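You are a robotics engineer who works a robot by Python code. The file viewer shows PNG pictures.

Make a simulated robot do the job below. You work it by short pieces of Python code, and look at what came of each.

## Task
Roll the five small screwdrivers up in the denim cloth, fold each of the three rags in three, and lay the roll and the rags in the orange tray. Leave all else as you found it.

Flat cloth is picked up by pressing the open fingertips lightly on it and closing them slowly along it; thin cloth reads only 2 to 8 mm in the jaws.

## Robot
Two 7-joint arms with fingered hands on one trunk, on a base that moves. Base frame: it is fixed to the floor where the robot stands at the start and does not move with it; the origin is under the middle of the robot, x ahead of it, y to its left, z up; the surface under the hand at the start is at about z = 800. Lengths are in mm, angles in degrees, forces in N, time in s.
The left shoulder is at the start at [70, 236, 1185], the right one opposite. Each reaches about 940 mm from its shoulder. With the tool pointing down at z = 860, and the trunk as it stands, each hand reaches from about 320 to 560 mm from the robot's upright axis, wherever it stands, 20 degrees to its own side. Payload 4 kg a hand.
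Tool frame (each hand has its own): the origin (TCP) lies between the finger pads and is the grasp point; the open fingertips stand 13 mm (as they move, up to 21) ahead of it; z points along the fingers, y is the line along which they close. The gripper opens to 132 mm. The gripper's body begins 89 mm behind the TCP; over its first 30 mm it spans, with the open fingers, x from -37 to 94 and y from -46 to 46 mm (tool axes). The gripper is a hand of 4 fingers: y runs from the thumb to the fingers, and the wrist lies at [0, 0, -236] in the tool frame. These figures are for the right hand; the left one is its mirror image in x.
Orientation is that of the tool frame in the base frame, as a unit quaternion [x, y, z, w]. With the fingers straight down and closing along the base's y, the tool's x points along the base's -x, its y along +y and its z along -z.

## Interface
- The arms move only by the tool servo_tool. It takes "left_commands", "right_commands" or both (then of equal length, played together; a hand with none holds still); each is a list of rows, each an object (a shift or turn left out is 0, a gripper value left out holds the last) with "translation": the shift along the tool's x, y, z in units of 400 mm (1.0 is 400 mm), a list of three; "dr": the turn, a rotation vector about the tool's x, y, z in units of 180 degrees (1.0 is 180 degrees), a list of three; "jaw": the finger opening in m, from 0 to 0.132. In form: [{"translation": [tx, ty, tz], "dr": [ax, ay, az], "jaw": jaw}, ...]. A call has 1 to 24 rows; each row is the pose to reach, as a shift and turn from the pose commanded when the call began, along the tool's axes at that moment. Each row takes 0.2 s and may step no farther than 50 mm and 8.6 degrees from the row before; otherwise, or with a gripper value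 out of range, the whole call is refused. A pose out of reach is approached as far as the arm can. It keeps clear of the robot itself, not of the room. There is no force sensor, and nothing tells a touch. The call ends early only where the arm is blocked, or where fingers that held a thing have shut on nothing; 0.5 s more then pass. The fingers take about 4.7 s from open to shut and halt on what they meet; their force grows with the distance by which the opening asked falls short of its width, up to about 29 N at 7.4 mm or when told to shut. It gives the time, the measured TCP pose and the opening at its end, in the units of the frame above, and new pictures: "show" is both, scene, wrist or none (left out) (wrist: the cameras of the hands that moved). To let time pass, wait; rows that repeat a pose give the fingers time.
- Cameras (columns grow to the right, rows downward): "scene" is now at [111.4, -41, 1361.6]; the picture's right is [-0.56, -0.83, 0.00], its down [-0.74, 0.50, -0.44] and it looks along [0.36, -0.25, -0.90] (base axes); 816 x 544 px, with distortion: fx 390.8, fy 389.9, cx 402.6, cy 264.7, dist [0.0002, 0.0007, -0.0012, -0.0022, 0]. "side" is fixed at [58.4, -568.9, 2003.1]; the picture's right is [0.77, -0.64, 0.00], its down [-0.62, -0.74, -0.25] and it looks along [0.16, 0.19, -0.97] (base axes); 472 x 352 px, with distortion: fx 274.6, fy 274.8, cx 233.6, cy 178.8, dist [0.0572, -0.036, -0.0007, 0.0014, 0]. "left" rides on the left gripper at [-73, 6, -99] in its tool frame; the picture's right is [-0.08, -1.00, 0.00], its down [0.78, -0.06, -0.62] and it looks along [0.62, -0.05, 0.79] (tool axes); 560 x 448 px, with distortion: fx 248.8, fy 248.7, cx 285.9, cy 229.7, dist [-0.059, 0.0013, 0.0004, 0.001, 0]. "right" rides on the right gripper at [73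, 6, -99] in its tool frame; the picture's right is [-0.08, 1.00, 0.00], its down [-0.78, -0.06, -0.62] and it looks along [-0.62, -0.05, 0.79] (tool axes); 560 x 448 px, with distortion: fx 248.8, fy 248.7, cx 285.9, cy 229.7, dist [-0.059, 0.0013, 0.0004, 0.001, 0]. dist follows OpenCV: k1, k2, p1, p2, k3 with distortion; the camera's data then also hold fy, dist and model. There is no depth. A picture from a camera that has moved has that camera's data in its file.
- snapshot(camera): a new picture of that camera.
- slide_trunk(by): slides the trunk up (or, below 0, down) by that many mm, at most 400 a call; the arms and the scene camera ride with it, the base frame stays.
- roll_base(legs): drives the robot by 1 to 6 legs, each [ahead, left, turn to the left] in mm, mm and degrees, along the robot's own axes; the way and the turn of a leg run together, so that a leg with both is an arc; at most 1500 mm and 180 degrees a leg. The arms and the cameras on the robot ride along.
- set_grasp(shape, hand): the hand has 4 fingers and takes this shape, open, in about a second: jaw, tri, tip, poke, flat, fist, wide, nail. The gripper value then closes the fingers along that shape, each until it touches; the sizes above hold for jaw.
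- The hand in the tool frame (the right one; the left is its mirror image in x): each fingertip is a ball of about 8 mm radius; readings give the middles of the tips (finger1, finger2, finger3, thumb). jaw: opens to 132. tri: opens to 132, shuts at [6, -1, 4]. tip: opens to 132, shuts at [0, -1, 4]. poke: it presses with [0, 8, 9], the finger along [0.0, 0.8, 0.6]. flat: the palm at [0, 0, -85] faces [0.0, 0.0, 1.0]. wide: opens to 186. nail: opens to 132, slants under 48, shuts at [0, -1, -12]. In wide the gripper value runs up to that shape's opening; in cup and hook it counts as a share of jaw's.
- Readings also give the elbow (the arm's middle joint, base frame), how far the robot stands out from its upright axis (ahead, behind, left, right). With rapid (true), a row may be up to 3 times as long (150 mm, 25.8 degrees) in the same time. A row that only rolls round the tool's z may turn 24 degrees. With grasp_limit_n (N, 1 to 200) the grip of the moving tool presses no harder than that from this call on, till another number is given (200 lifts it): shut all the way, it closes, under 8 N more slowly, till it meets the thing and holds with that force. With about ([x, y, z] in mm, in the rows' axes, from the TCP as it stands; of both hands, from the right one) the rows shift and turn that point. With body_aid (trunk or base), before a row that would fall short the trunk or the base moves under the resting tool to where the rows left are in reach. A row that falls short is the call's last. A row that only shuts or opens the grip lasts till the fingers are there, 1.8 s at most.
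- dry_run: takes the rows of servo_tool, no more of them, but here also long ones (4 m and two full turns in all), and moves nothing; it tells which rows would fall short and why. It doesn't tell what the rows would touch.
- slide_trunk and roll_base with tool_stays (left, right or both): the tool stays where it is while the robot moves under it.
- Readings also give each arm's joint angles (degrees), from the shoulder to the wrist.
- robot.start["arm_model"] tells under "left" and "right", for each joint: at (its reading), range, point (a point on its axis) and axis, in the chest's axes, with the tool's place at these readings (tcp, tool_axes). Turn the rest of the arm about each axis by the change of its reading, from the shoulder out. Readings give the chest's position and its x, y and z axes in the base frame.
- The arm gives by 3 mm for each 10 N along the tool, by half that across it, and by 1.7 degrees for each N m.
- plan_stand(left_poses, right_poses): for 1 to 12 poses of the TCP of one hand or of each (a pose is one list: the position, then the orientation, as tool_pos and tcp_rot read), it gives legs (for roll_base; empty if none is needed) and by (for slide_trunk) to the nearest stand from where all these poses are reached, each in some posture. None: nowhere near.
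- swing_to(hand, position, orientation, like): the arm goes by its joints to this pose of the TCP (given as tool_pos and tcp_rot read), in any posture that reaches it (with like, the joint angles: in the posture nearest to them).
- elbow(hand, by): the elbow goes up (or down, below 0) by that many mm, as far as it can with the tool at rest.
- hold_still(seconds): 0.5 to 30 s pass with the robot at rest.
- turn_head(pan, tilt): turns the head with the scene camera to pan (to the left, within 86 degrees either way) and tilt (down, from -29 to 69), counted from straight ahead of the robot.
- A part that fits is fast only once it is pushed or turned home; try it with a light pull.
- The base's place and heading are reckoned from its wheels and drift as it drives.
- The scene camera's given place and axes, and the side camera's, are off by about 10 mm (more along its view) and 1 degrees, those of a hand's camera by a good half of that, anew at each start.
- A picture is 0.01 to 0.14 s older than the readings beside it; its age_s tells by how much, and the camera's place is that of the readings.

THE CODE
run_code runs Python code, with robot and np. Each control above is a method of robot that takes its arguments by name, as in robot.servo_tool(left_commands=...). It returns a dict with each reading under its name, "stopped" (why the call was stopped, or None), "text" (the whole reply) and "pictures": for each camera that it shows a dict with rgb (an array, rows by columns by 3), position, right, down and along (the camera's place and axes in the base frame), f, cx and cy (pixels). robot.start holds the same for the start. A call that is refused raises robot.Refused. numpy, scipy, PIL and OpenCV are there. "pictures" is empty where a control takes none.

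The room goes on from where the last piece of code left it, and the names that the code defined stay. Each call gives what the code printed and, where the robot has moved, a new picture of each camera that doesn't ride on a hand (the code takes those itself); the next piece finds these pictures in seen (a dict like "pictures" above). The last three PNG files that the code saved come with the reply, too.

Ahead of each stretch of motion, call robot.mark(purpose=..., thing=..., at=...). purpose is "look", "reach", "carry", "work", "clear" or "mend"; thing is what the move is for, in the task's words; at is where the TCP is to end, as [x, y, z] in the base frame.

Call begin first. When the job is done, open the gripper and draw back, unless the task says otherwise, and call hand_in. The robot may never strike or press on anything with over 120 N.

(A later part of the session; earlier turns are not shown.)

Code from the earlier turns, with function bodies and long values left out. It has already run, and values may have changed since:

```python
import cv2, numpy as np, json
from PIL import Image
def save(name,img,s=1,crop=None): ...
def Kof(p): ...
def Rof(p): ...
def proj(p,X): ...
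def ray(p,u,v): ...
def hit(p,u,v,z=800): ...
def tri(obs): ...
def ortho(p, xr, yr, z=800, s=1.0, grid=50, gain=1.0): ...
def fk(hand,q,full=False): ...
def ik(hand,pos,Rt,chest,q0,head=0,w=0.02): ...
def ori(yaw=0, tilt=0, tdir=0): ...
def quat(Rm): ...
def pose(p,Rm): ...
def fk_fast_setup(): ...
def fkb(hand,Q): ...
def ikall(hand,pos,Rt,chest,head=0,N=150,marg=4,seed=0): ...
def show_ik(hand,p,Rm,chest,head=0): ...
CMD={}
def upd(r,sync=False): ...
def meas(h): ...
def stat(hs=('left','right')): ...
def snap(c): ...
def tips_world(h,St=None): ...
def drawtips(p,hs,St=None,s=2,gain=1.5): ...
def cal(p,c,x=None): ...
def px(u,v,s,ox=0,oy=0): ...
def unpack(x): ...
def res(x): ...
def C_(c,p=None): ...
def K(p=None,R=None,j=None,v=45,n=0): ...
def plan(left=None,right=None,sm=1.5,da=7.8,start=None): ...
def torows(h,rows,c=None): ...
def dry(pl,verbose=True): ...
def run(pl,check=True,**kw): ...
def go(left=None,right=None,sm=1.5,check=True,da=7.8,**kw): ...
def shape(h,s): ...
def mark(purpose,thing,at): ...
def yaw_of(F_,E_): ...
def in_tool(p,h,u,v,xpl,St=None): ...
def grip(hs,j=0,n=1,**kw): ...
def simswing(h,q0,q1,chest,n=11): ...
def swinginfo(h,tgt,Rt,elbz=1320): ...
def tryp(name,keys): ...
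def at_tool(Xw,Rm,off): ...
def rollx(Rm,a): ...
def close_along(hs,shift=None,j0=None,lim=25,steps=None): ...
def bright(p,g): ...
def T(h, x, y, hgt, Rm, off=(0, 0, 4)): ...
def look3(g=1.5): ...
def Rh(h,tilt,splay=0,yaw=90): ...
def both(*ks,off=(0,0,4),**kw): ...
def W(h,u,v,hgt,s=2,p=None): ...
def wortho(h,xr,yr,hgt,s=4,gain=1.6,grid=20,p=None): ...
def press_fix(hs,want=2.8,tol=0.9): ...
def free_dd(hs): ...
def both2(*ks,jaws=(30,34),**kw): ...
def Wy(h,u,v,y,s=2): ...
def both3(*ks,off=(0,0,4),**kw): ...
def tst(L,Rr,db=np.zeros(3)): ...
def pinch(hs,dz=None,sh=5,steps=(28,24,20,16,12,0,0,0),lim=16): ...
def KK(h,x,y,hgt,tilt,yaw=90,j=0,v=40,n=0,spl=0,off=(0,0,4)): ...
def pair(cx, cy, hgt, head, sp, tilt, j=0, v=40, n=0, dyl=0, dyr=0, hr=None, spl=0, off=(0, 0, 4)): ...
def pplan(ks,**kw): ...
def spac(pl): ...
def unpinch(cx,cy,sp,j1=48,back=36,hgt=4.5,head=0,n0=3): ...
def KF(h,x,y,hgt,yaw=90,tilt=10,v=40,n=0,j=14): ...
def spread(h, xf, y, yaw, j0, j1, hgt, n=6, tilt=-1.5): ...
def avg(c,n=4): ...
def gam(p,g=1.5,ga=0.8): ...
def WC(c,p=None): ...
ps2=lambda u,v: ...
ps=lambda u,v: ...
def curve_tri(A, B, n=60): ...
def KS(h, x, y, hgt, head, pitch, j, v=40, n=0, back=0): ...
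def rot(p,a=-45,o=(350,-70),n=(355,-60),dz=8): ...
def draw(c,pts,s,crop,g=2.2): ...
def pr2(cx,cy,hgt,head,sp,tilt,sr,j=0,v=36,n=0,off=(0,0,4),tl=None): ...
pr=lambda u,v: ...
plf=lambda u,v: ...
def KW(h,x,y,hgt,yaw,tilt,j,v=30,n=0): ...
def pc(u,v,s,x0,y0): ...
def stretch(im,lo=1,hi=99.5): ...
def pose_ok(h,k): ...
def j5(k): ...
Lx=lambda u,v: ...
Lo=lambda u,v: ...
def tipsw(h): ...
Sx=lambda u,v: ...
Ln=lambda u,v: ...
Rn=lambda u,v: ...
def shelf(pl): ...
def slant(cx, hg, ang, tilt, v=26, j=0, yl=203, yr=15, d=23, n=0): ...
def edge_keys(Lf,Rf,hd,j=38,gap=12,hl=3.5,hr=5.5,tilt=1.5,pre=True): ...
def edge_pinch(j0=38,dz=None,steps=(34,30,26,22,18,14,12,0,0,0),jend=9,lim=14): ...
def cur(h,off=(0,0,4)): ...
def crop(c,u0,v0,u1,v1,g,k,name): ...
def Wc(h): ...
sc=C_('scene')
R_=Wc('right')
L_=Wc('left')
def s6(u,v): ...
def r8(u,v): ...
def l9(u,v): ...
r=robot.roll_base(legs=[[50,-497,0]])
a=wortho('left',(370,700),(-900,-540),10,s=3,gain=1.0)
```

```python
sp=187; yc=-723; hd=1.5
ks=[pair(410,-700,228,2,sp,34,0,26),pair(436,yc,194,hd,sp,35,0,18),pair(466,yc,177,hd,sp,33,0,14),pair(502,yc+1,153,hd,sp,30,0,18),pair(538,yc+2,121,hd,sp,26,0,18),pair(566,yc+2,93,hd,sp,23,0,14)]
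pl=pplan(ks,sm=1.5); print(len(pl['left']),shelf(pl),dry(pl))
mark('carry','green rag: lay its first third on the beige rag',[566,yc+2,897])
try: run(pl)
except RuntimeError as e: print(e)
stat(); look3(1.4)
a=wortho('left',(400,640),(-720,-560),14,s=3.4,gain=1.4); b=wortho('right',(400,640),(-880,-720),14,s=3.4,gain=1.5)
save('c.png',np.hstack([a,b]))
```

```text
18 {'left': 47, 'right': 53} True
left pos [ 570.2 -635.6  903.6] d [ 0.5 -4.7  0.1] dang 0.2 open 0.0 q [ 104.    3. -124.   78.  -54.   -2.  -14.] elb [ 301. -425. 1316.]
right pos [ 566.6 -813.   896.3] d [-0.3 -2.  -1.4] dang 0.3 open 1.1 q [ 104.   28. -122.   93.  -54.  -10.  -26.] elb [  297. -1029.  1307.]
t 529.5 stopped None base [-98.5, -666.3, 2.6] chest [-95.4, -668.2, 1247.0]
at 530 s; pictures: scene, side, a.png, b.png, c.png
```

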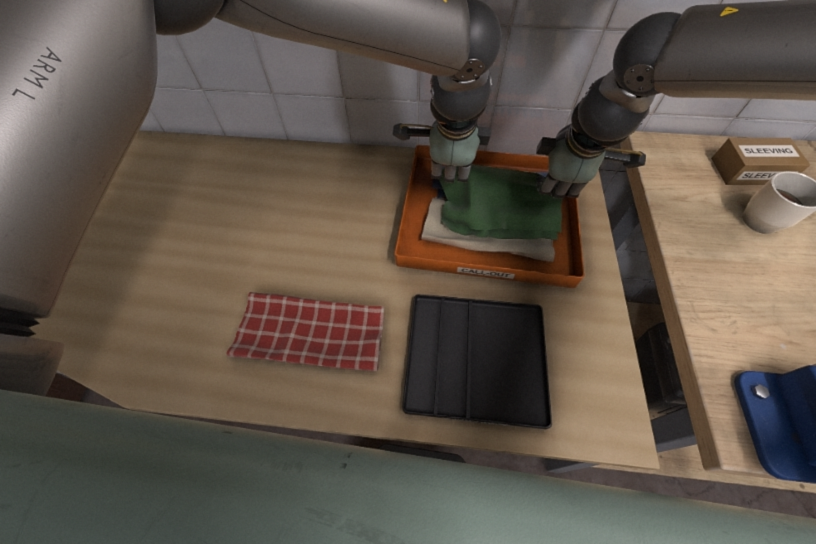

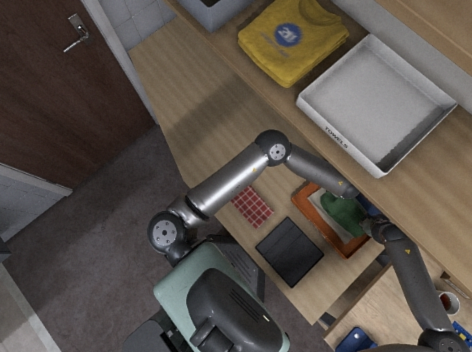

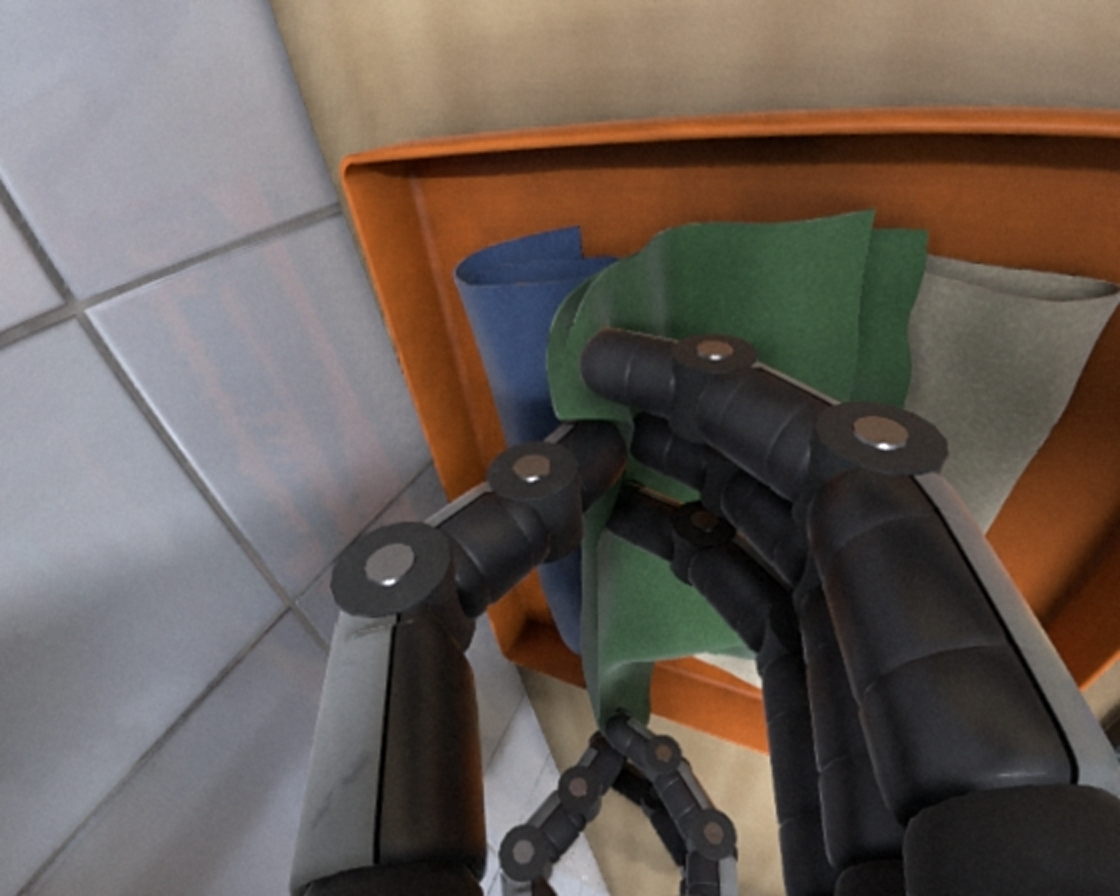

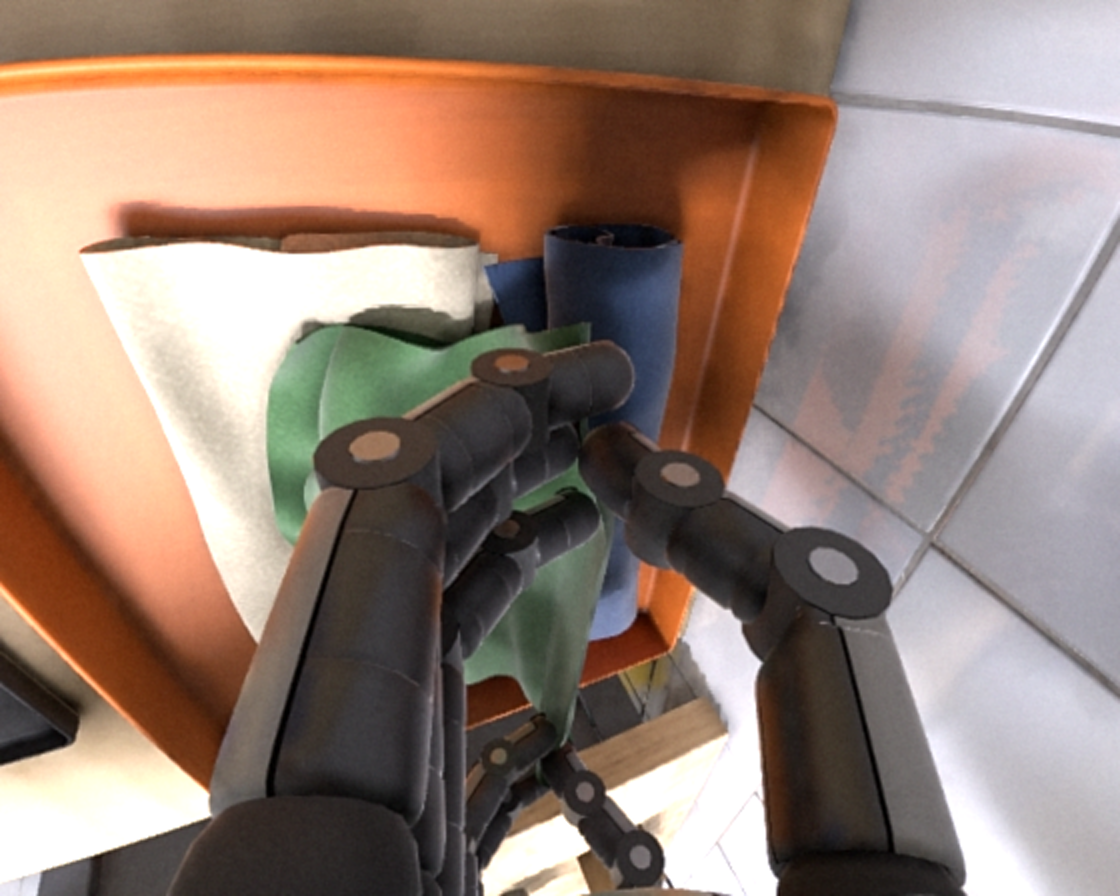

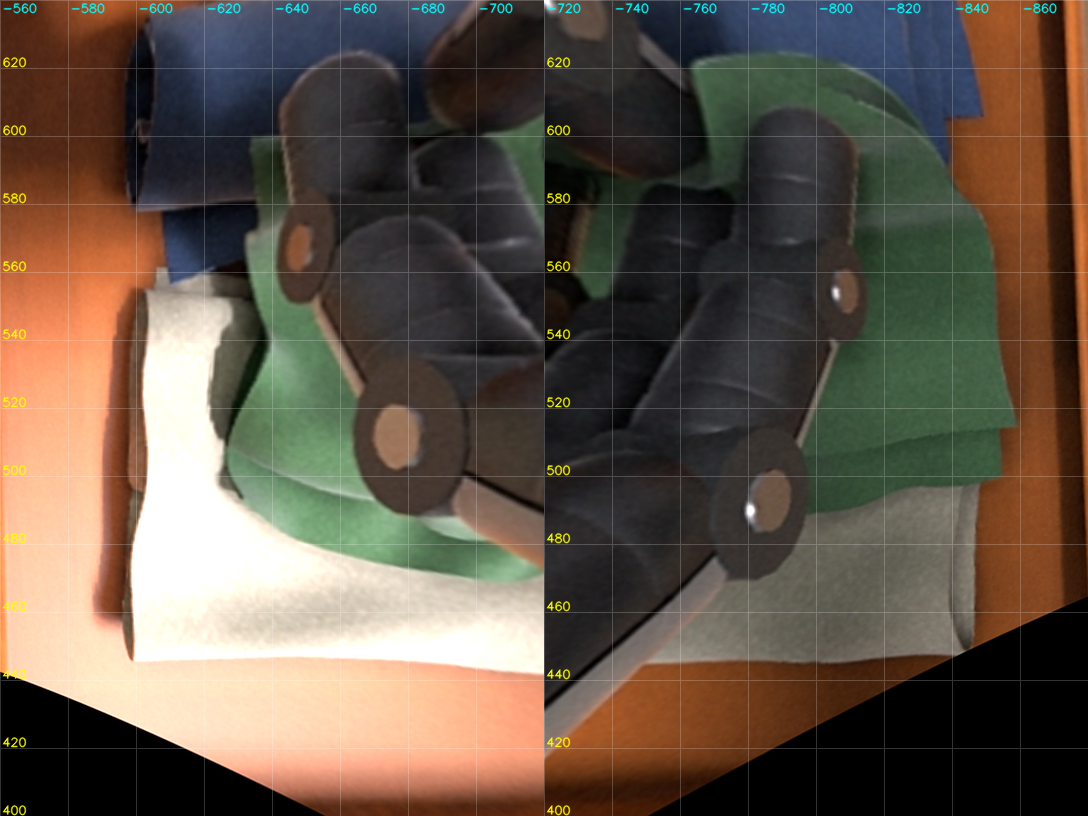

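```python
ks=[pair(540,yc+2,121,hd,sp,26,0,16),pair(500,yc+2,160,hd,sp,30,0,24),pair(450,yc+8,205,hd,sp,33,0,28),pair(395,-680,222,2.6,sp,27,0,30)]
pl=pplan(ks,sm=1.5); print(len(pl['left']),shelf(pl),dry(pl))
mark('mend','green rag: take it back to the free bench',[330,-175,1026])
try:
    run(pl)
    r=robot.roll_base(legs=[[-45,506,-0.9]]); upd(r,sync=True); print(r['stopped'])
except RuntimeError as e: print(e)
stat(); look3(1.5)
save('c.png',ortho(C_('scene'),(100,720),(-900,50),z=812,s=1.3,gain=1.6))
print(cur('left').round(1),cur('right').round(1))
```

```text
11 {'left': 30, 'right': 35} True
None
left pos [ 335.7  -91.6 1032.4] d [0. 0. 0.] dang 0.0 open 0.0 q [ 125.   17. -113.  125.  -69.   -6.   15.] elb [ 186.  162. 1431.]
right pos [ 333.7 -271.2 1025.8] d [0. 0. 0.] dang 0.0 open 1.1 q [ 123.   31. -113.  132.  -72.  -10.    9.] elb [ 186. -537. 1406.]
t 535.9 stopped None base [-161.4, -156.9, 1.4] chest [-158.9, -158.5, 1246.7]
[329.8 -88.2 222. ] [ 335.5 -274.7  221.2]
at 538 s; pictures: scene, side, a.png, b.png, c.png
```

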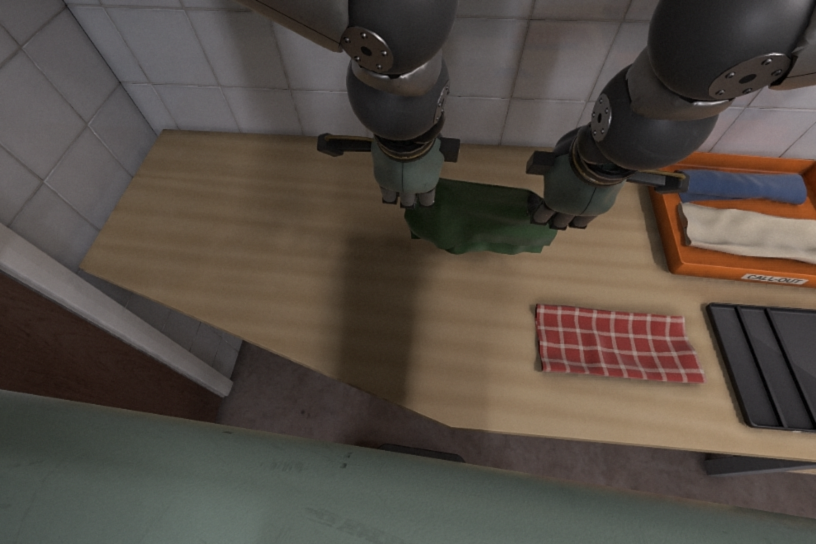

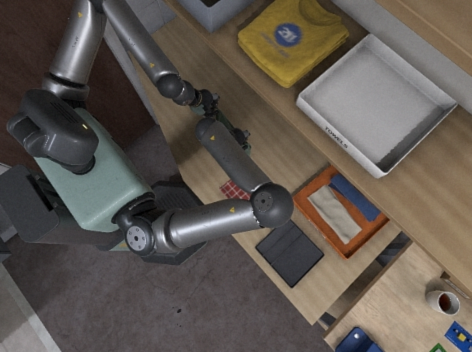

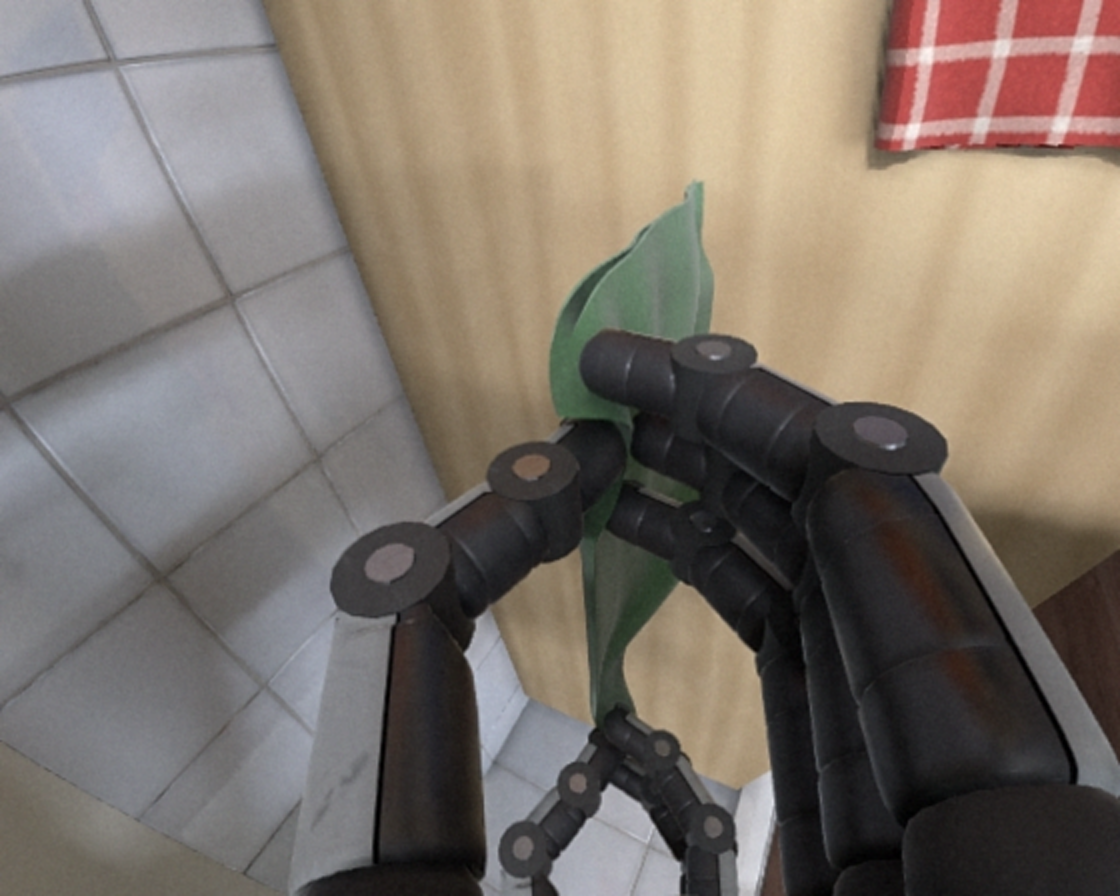

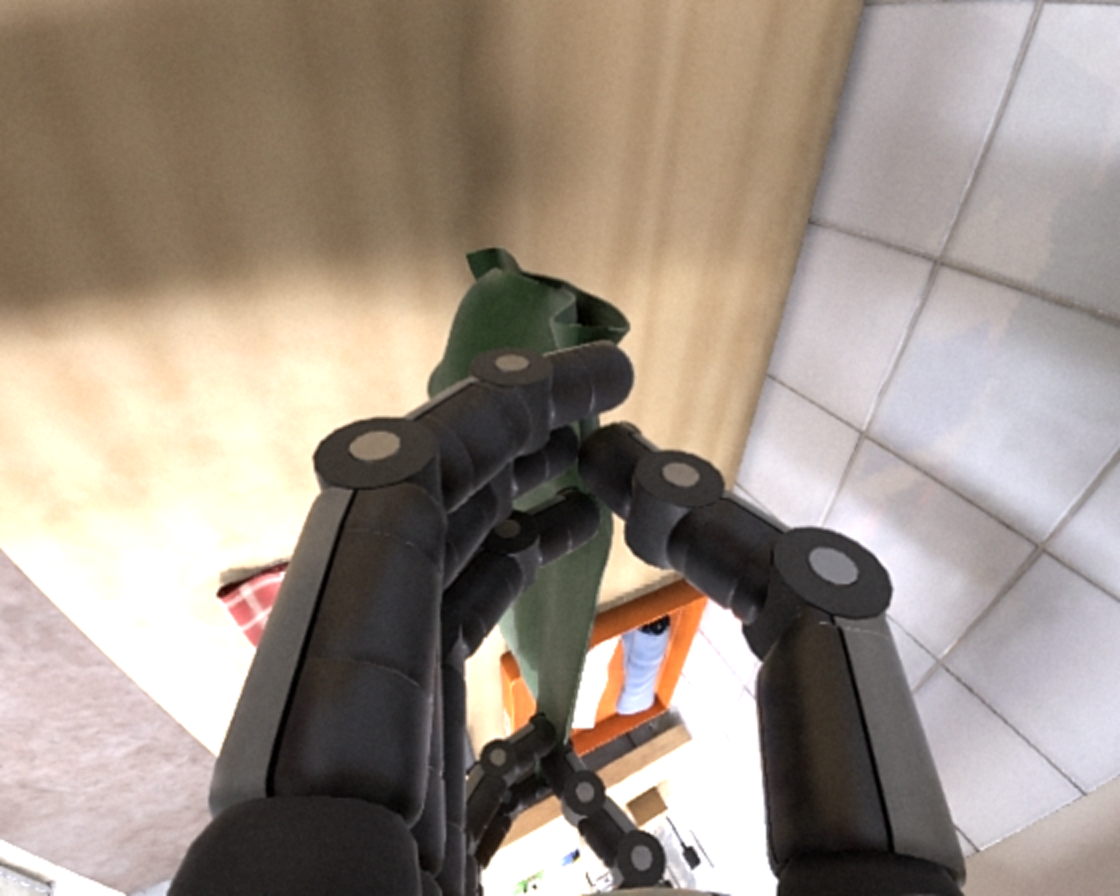

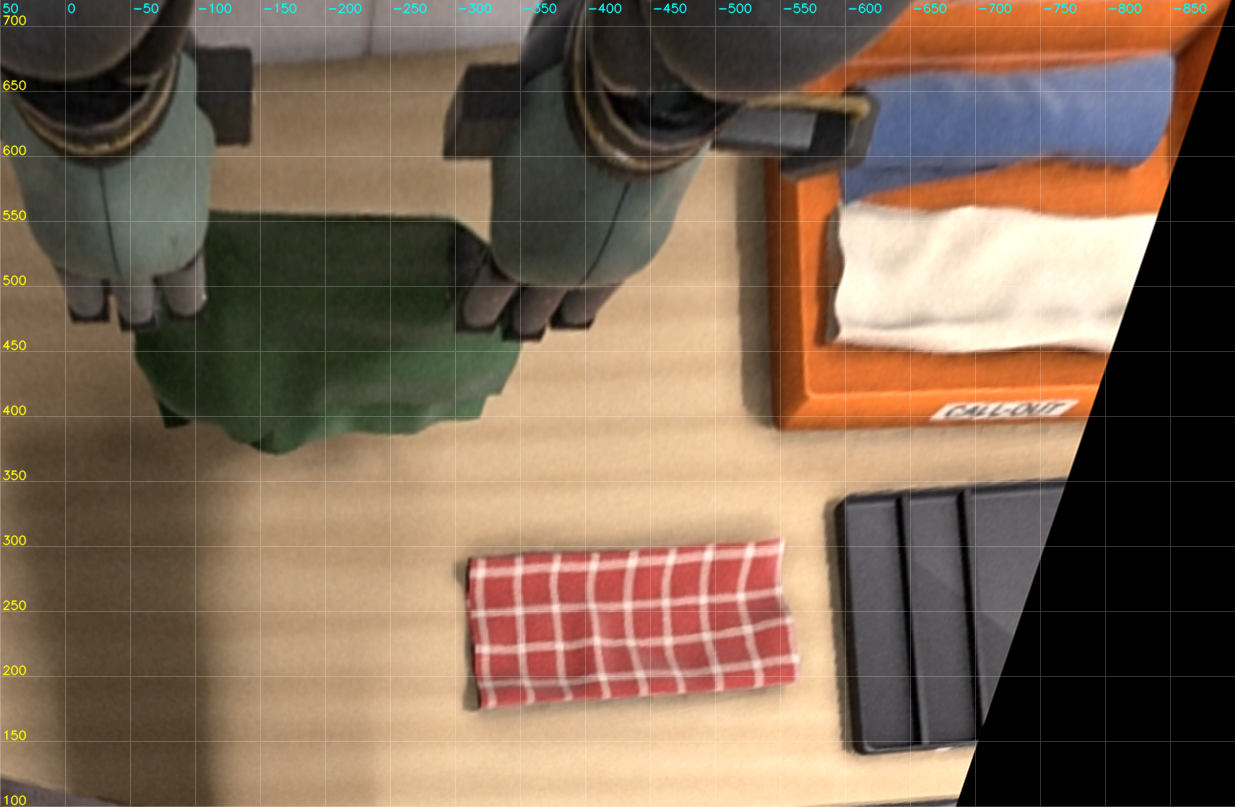

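```python
hd=1.5; yc=-140; sp=187
ks=[pair(345,-155,190,hd,sp,22,0,22),pair(335,yc,160,hd,sp,17,0,16),pair(288,yc,105,hd,sp,9,0,24),pair(236,yc,48,hd,sp,1,0,24),pair(208,yc,14,hd,sp,-4,0,14),
    pair(207,yc,14,hd,sp,-4,22,10,3.2),pair(208,yc,40,hd,sp,-4,30,14),pair(262,yc,44,hd,180,-3.5,44,22)]
pl=pplan(ks,sm=1.2); print(len(pl['left']),shelf(pl),dry(pl))
mark('mend','green rag: lay it down to grip it at the third line',[262,yc,848])
try: run(pl)
except RuntimeError as e: print(e)
stat(); look3(1.6)
a=wortho('left',(150,420),(-140,10),4,s=3.4,gain=1.8); b=wortho('right',(150,420),(-300,-140),4,s=3.4,gain=1.5)
save('c.png',np.hstack([a,b]))
```

```text
23 {'left': 62, 'right': 67} True
left pos [267.5 -51.  854.8] d [-0.1  2.3  0. ] dang 0.3 open 43.3 q [ 103.   21. -122.  112.  -60.    5.   -2.] elb [ 227.  189. 1310.]
right pos [ 264.7 -224.7  849.3] d [0.1 1.8 0.3] dang 0.2 open 43.3 q [ 100.   20. -119.  112.  -63.    3.   -1.] elb [ 248. -476. 1293.]
t 543.3 stopped None base [-161.4, -156.6, 1.4] chest [-158.5, -156.3, 1248.7]
at 543 s; pictures: scene, side, a.png, b.png, c.png
```

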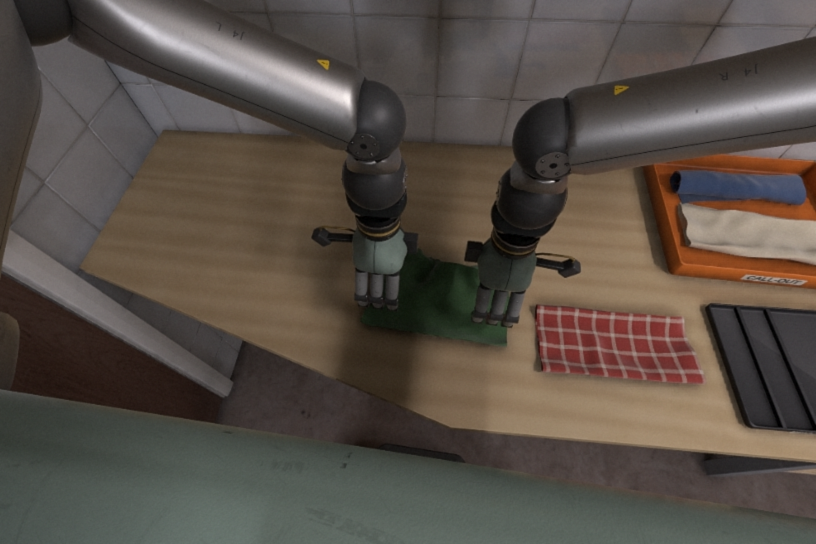

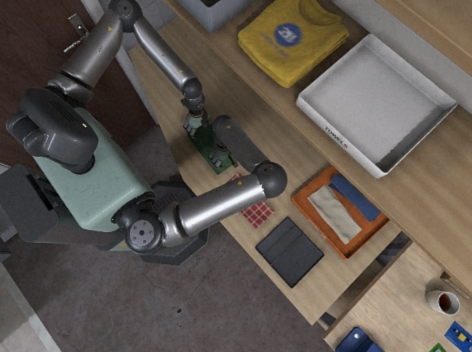

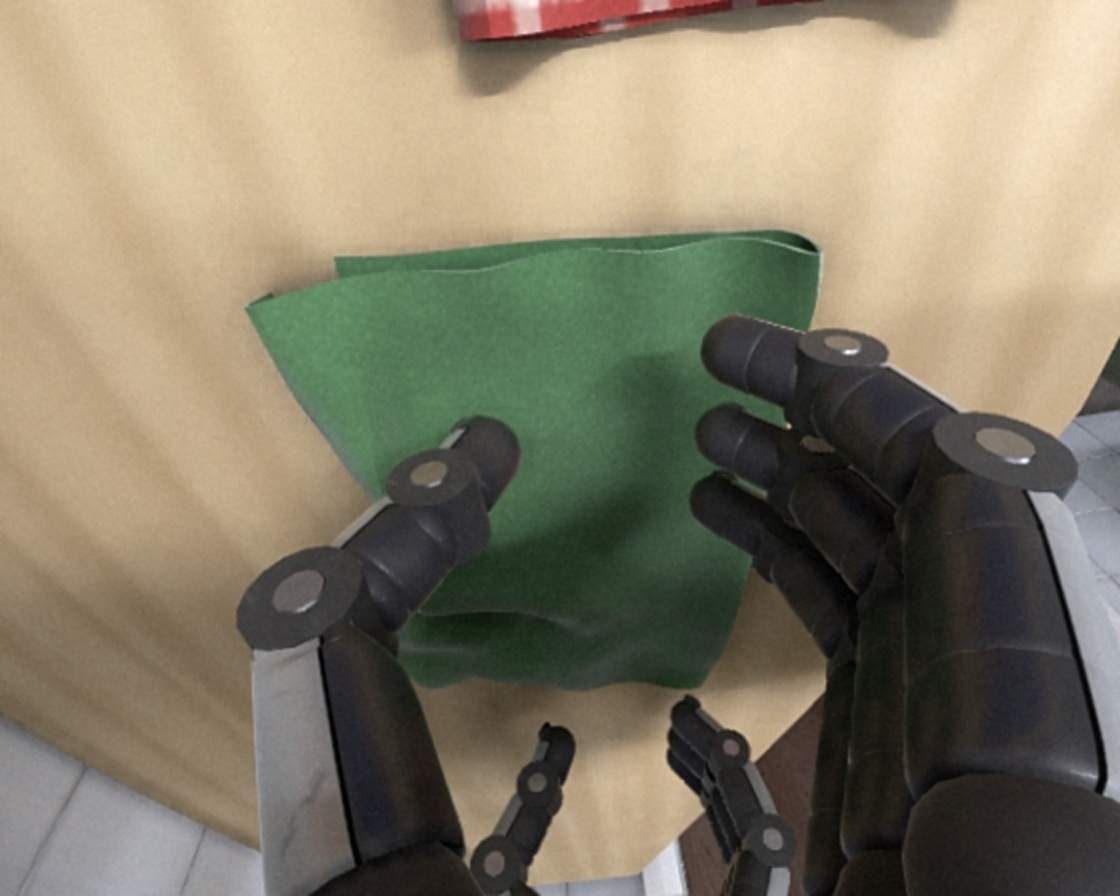

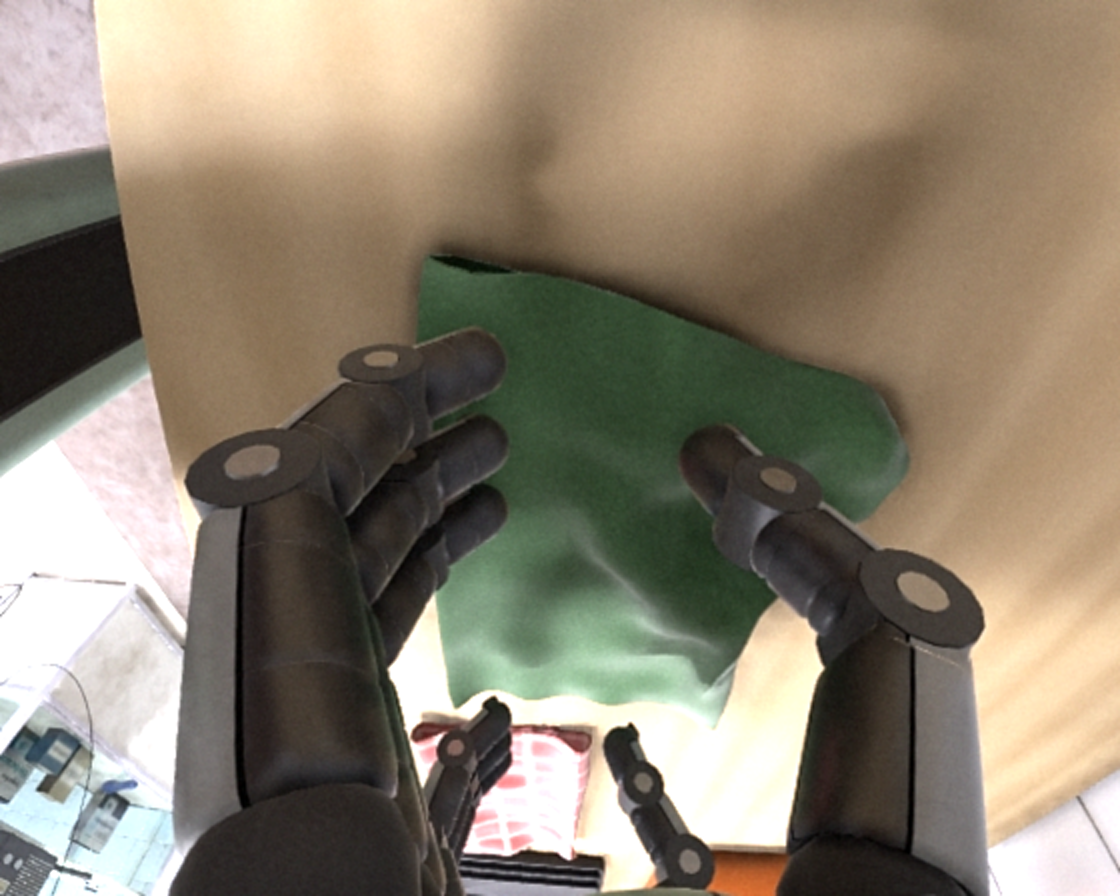

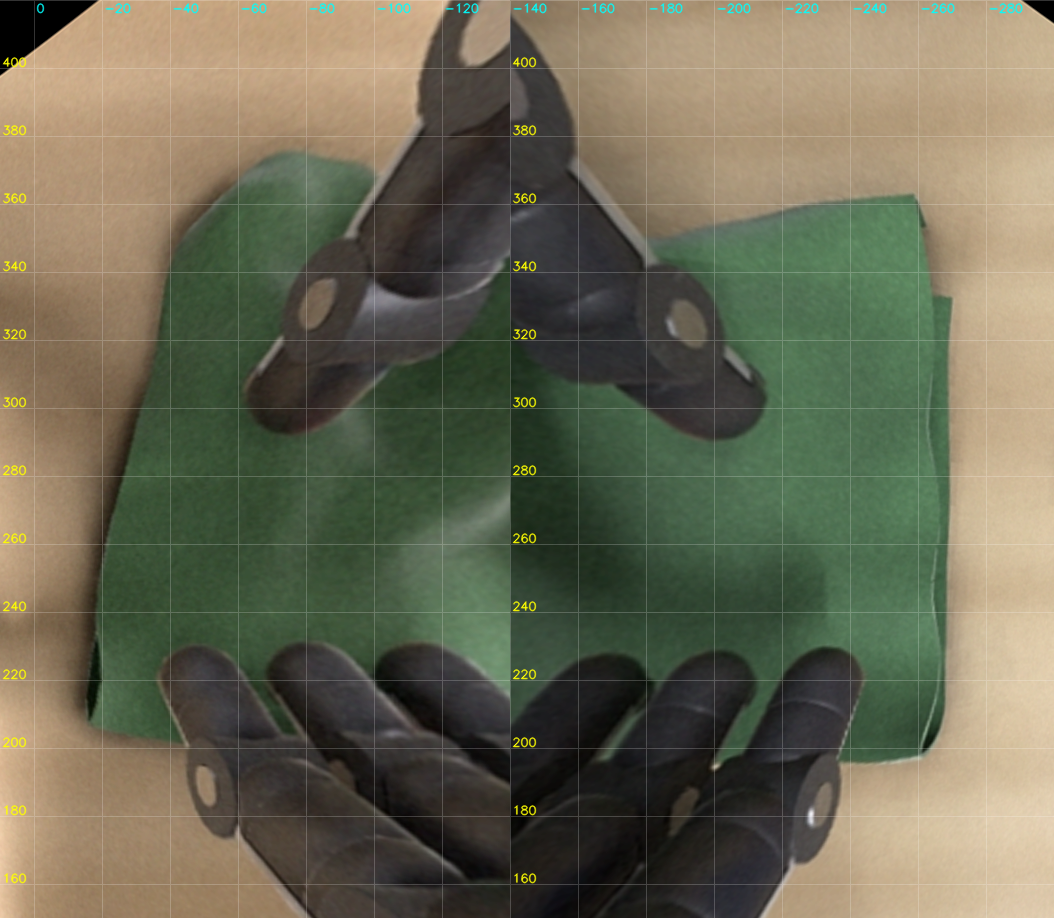

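```python
hd=-1.5
Lp=np.array([275.,-55]); Rp=np.array([270.,-232])
Lk=[KK('left',*Lp,18,-3.5,90+hd,44,18),KK('left',*Lp,4.3,-3.5,90+hd,44,7)]
Rk=[KK('right',*Rp,18,-3.5,90+hd,44,18),KK('right',*Rp,5.8,-3.5,90+hd,44,7)]
pl=plan(Lk,Rk,sm=1.0); print(len(pl['left']),spac(pl),dry(pl))
def thumb_pinch(j0,dz,steps=(40,36,32,28,24,20,16,12,0,0,0),jend=8,lim=14):
    pl={}
    for h in('left','right'):
        p,Rm=CMD[h]; d=-Rm[:,1].copy(); d[2]=0; d/=np.linalg.norm(d)
        pl[h]=[(p+np.array([0,0,dz[h]])-d*(j0-max(jj,jend))/2,Rm,jj) for jj in steps]
    return run(pl,check=False,grasp_limit_n=lim)
mark('mend','green rag: pinch the third line',[254,-143,810])
try:
    run(pl); print(tipsw('left').round(),tipsw('right').round())
    thumb_pinch(44,{'left':0.7,'right':1.3})
except RuntimeError as e: print(e)
stat(); look3(1.7)
a=wortho('left',(150,420),(-140,10),4,s=3.4,gain=1.8); b=wortho('right',(150,420),(-300,-140),4,s=3.4,gain=1.5)
save('c.png',np.hstack([a,b]))
```

```text
5 [179, 177, 177, 177, 177] True
[[246. -30. 812.]
 [246. -53. 812.]
 [245. -75. 811.]
 [306. -55. 810.]] [[ 240. -252.  814.]
 [ 242. -229.  813.]
 [ 241. -207.  813.]
 [ 302. -231.  813.]]
left pos [265.2 -56.7 817. ] d [0.3 1.1 1.2] dang 0.3 open 8.7 q [ 100.   18. -125.  109.  -57.    2.   -6.] elb [ 235.  175. 1287.]
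right pos [ 251.7 -226.4  813.4] d [-0.6  1.6  1.3] dang 0.3 open 8.7 q [  96.   20. -120.  111.  -62.   -2.    2.] elb [ 251. -472. 1265.]
t 547.5 stopped None base [-161.4, -156.6, 1.4] chest [-158.6, -156.4, 1247.6]
at 548 s; pictures: scene, side, a.png, b.png, c.png
```

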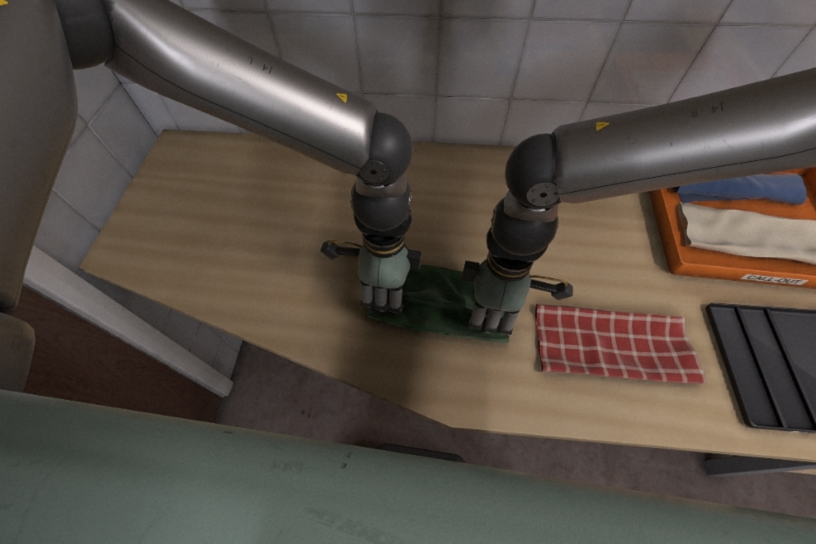

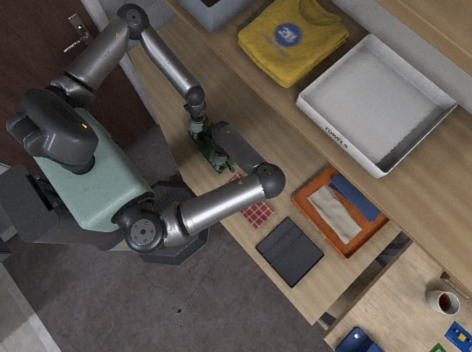

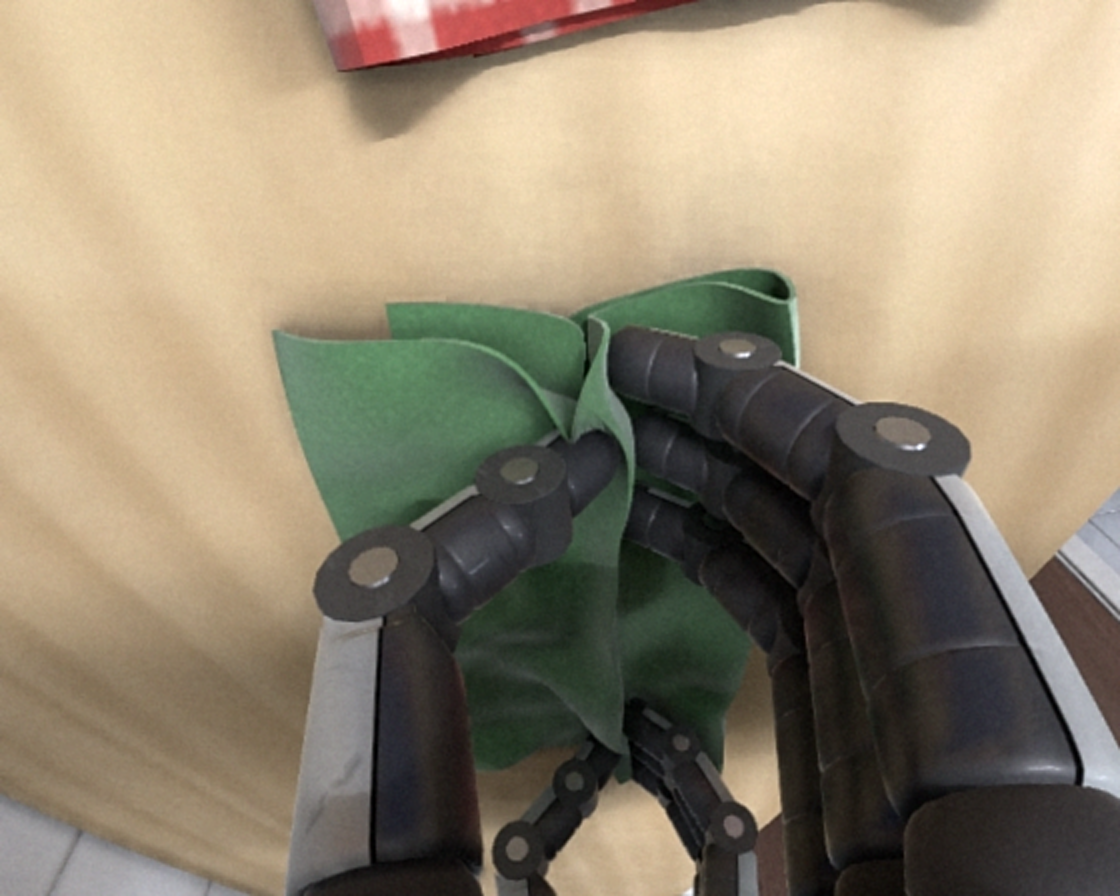

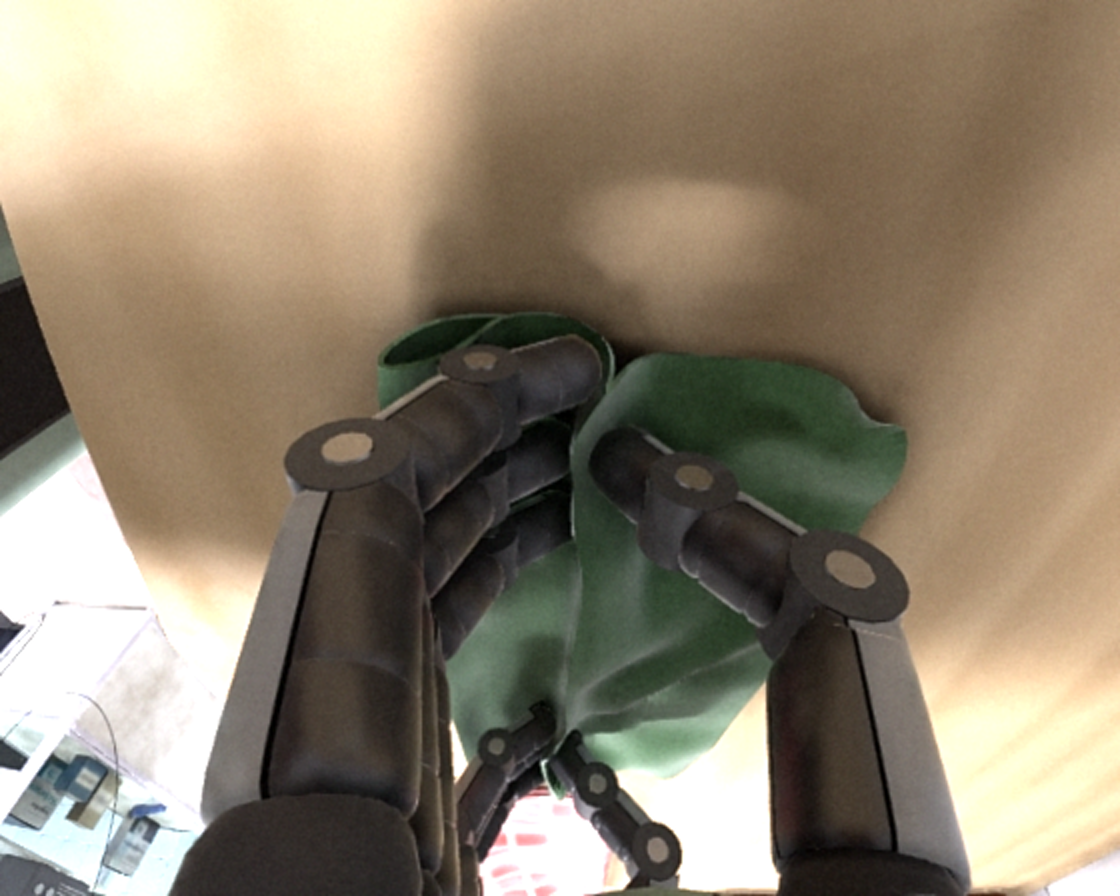

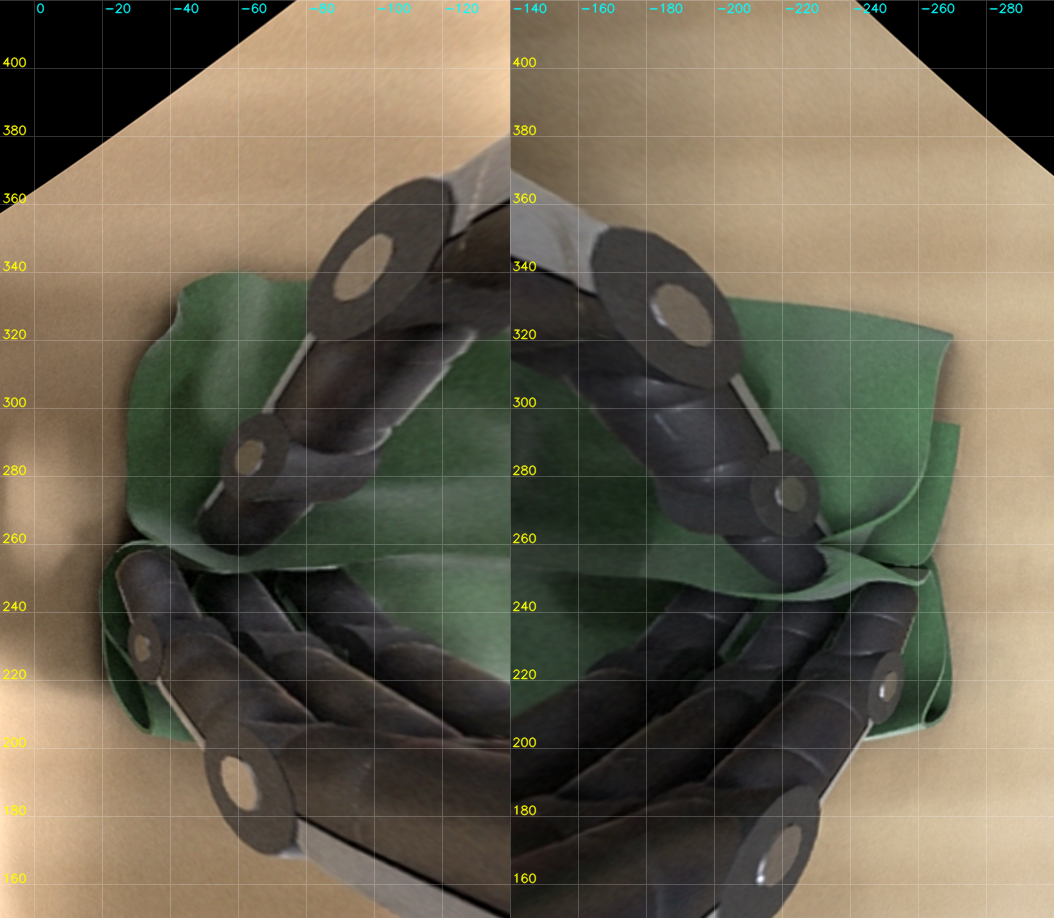

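```python
d=np.array([np.cos(np.radians(hd)),np.sin(np.radians(hd))])
Lk=[];Rk=[]
for j in(14,20,26,32,38,44,46):
    s=(44-j)/2
    Lk.append(KK('left',*(Lp-d*s),4.5,-3.5,90+hd,j,30,1)); Rk.append(KK('right',*(Rp-d*s),6.0,-3.5,90+hd,j,30,1))
Lk+=[KK('left',279,-56,26,-3.5,90+hd,44,14),KK('left',340,-68,30,-3.5,90,36,24)]
Rk+=[KK('right',274,-232,27,-3.5,90+hd,44,14),KK('right',333,-232,30,-3.5,90,36,24)]
pl=plan(Lk,Rk,sm=0.8); print(len(pl['left']),spac(pl),dry(pl))
mark('mend','green rag: flatten the ridge and reach for the upper edge',[336,-150,834])
try: run(pl)
except RuntimeError as e: print(e)
stat(); look3(1.7)
a=wortho('left',(170,420),(-150,10),4,s=3.6,gain=1.8); b=wortho('right',(170,420),(-300,-140),4,s=3.6,gain=1.5)
save('c.png',np.hstack([a,b]))
```

```text
12 [177, 177, 177, 177, 177, 177, 177, 176, 175, 171, 167, 164] True
left pos [347.9 -70.1 840.6] d [-0.   1.2 -0.2] dang 0.4 open 35.3 q [ 101.   14. -124.   93.  -60.   13.  -14.] elb [ 240.  147. 1295.]
right pos [ 333.1 -226.5  835.3] d [-0.1  2.   0.3] dang 0.1 open 36.5 q [  99.   17. -121.   97.  -62.    8.  -10.] elb [ 252. -459. 1283.]
t 550.5 stopped None base [-161.4, -156.6, 1.4] chest [-158.1, -156.6, 1245.7]
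at 550 s; pictures: scene, side, a.png, b.png, c.png
```

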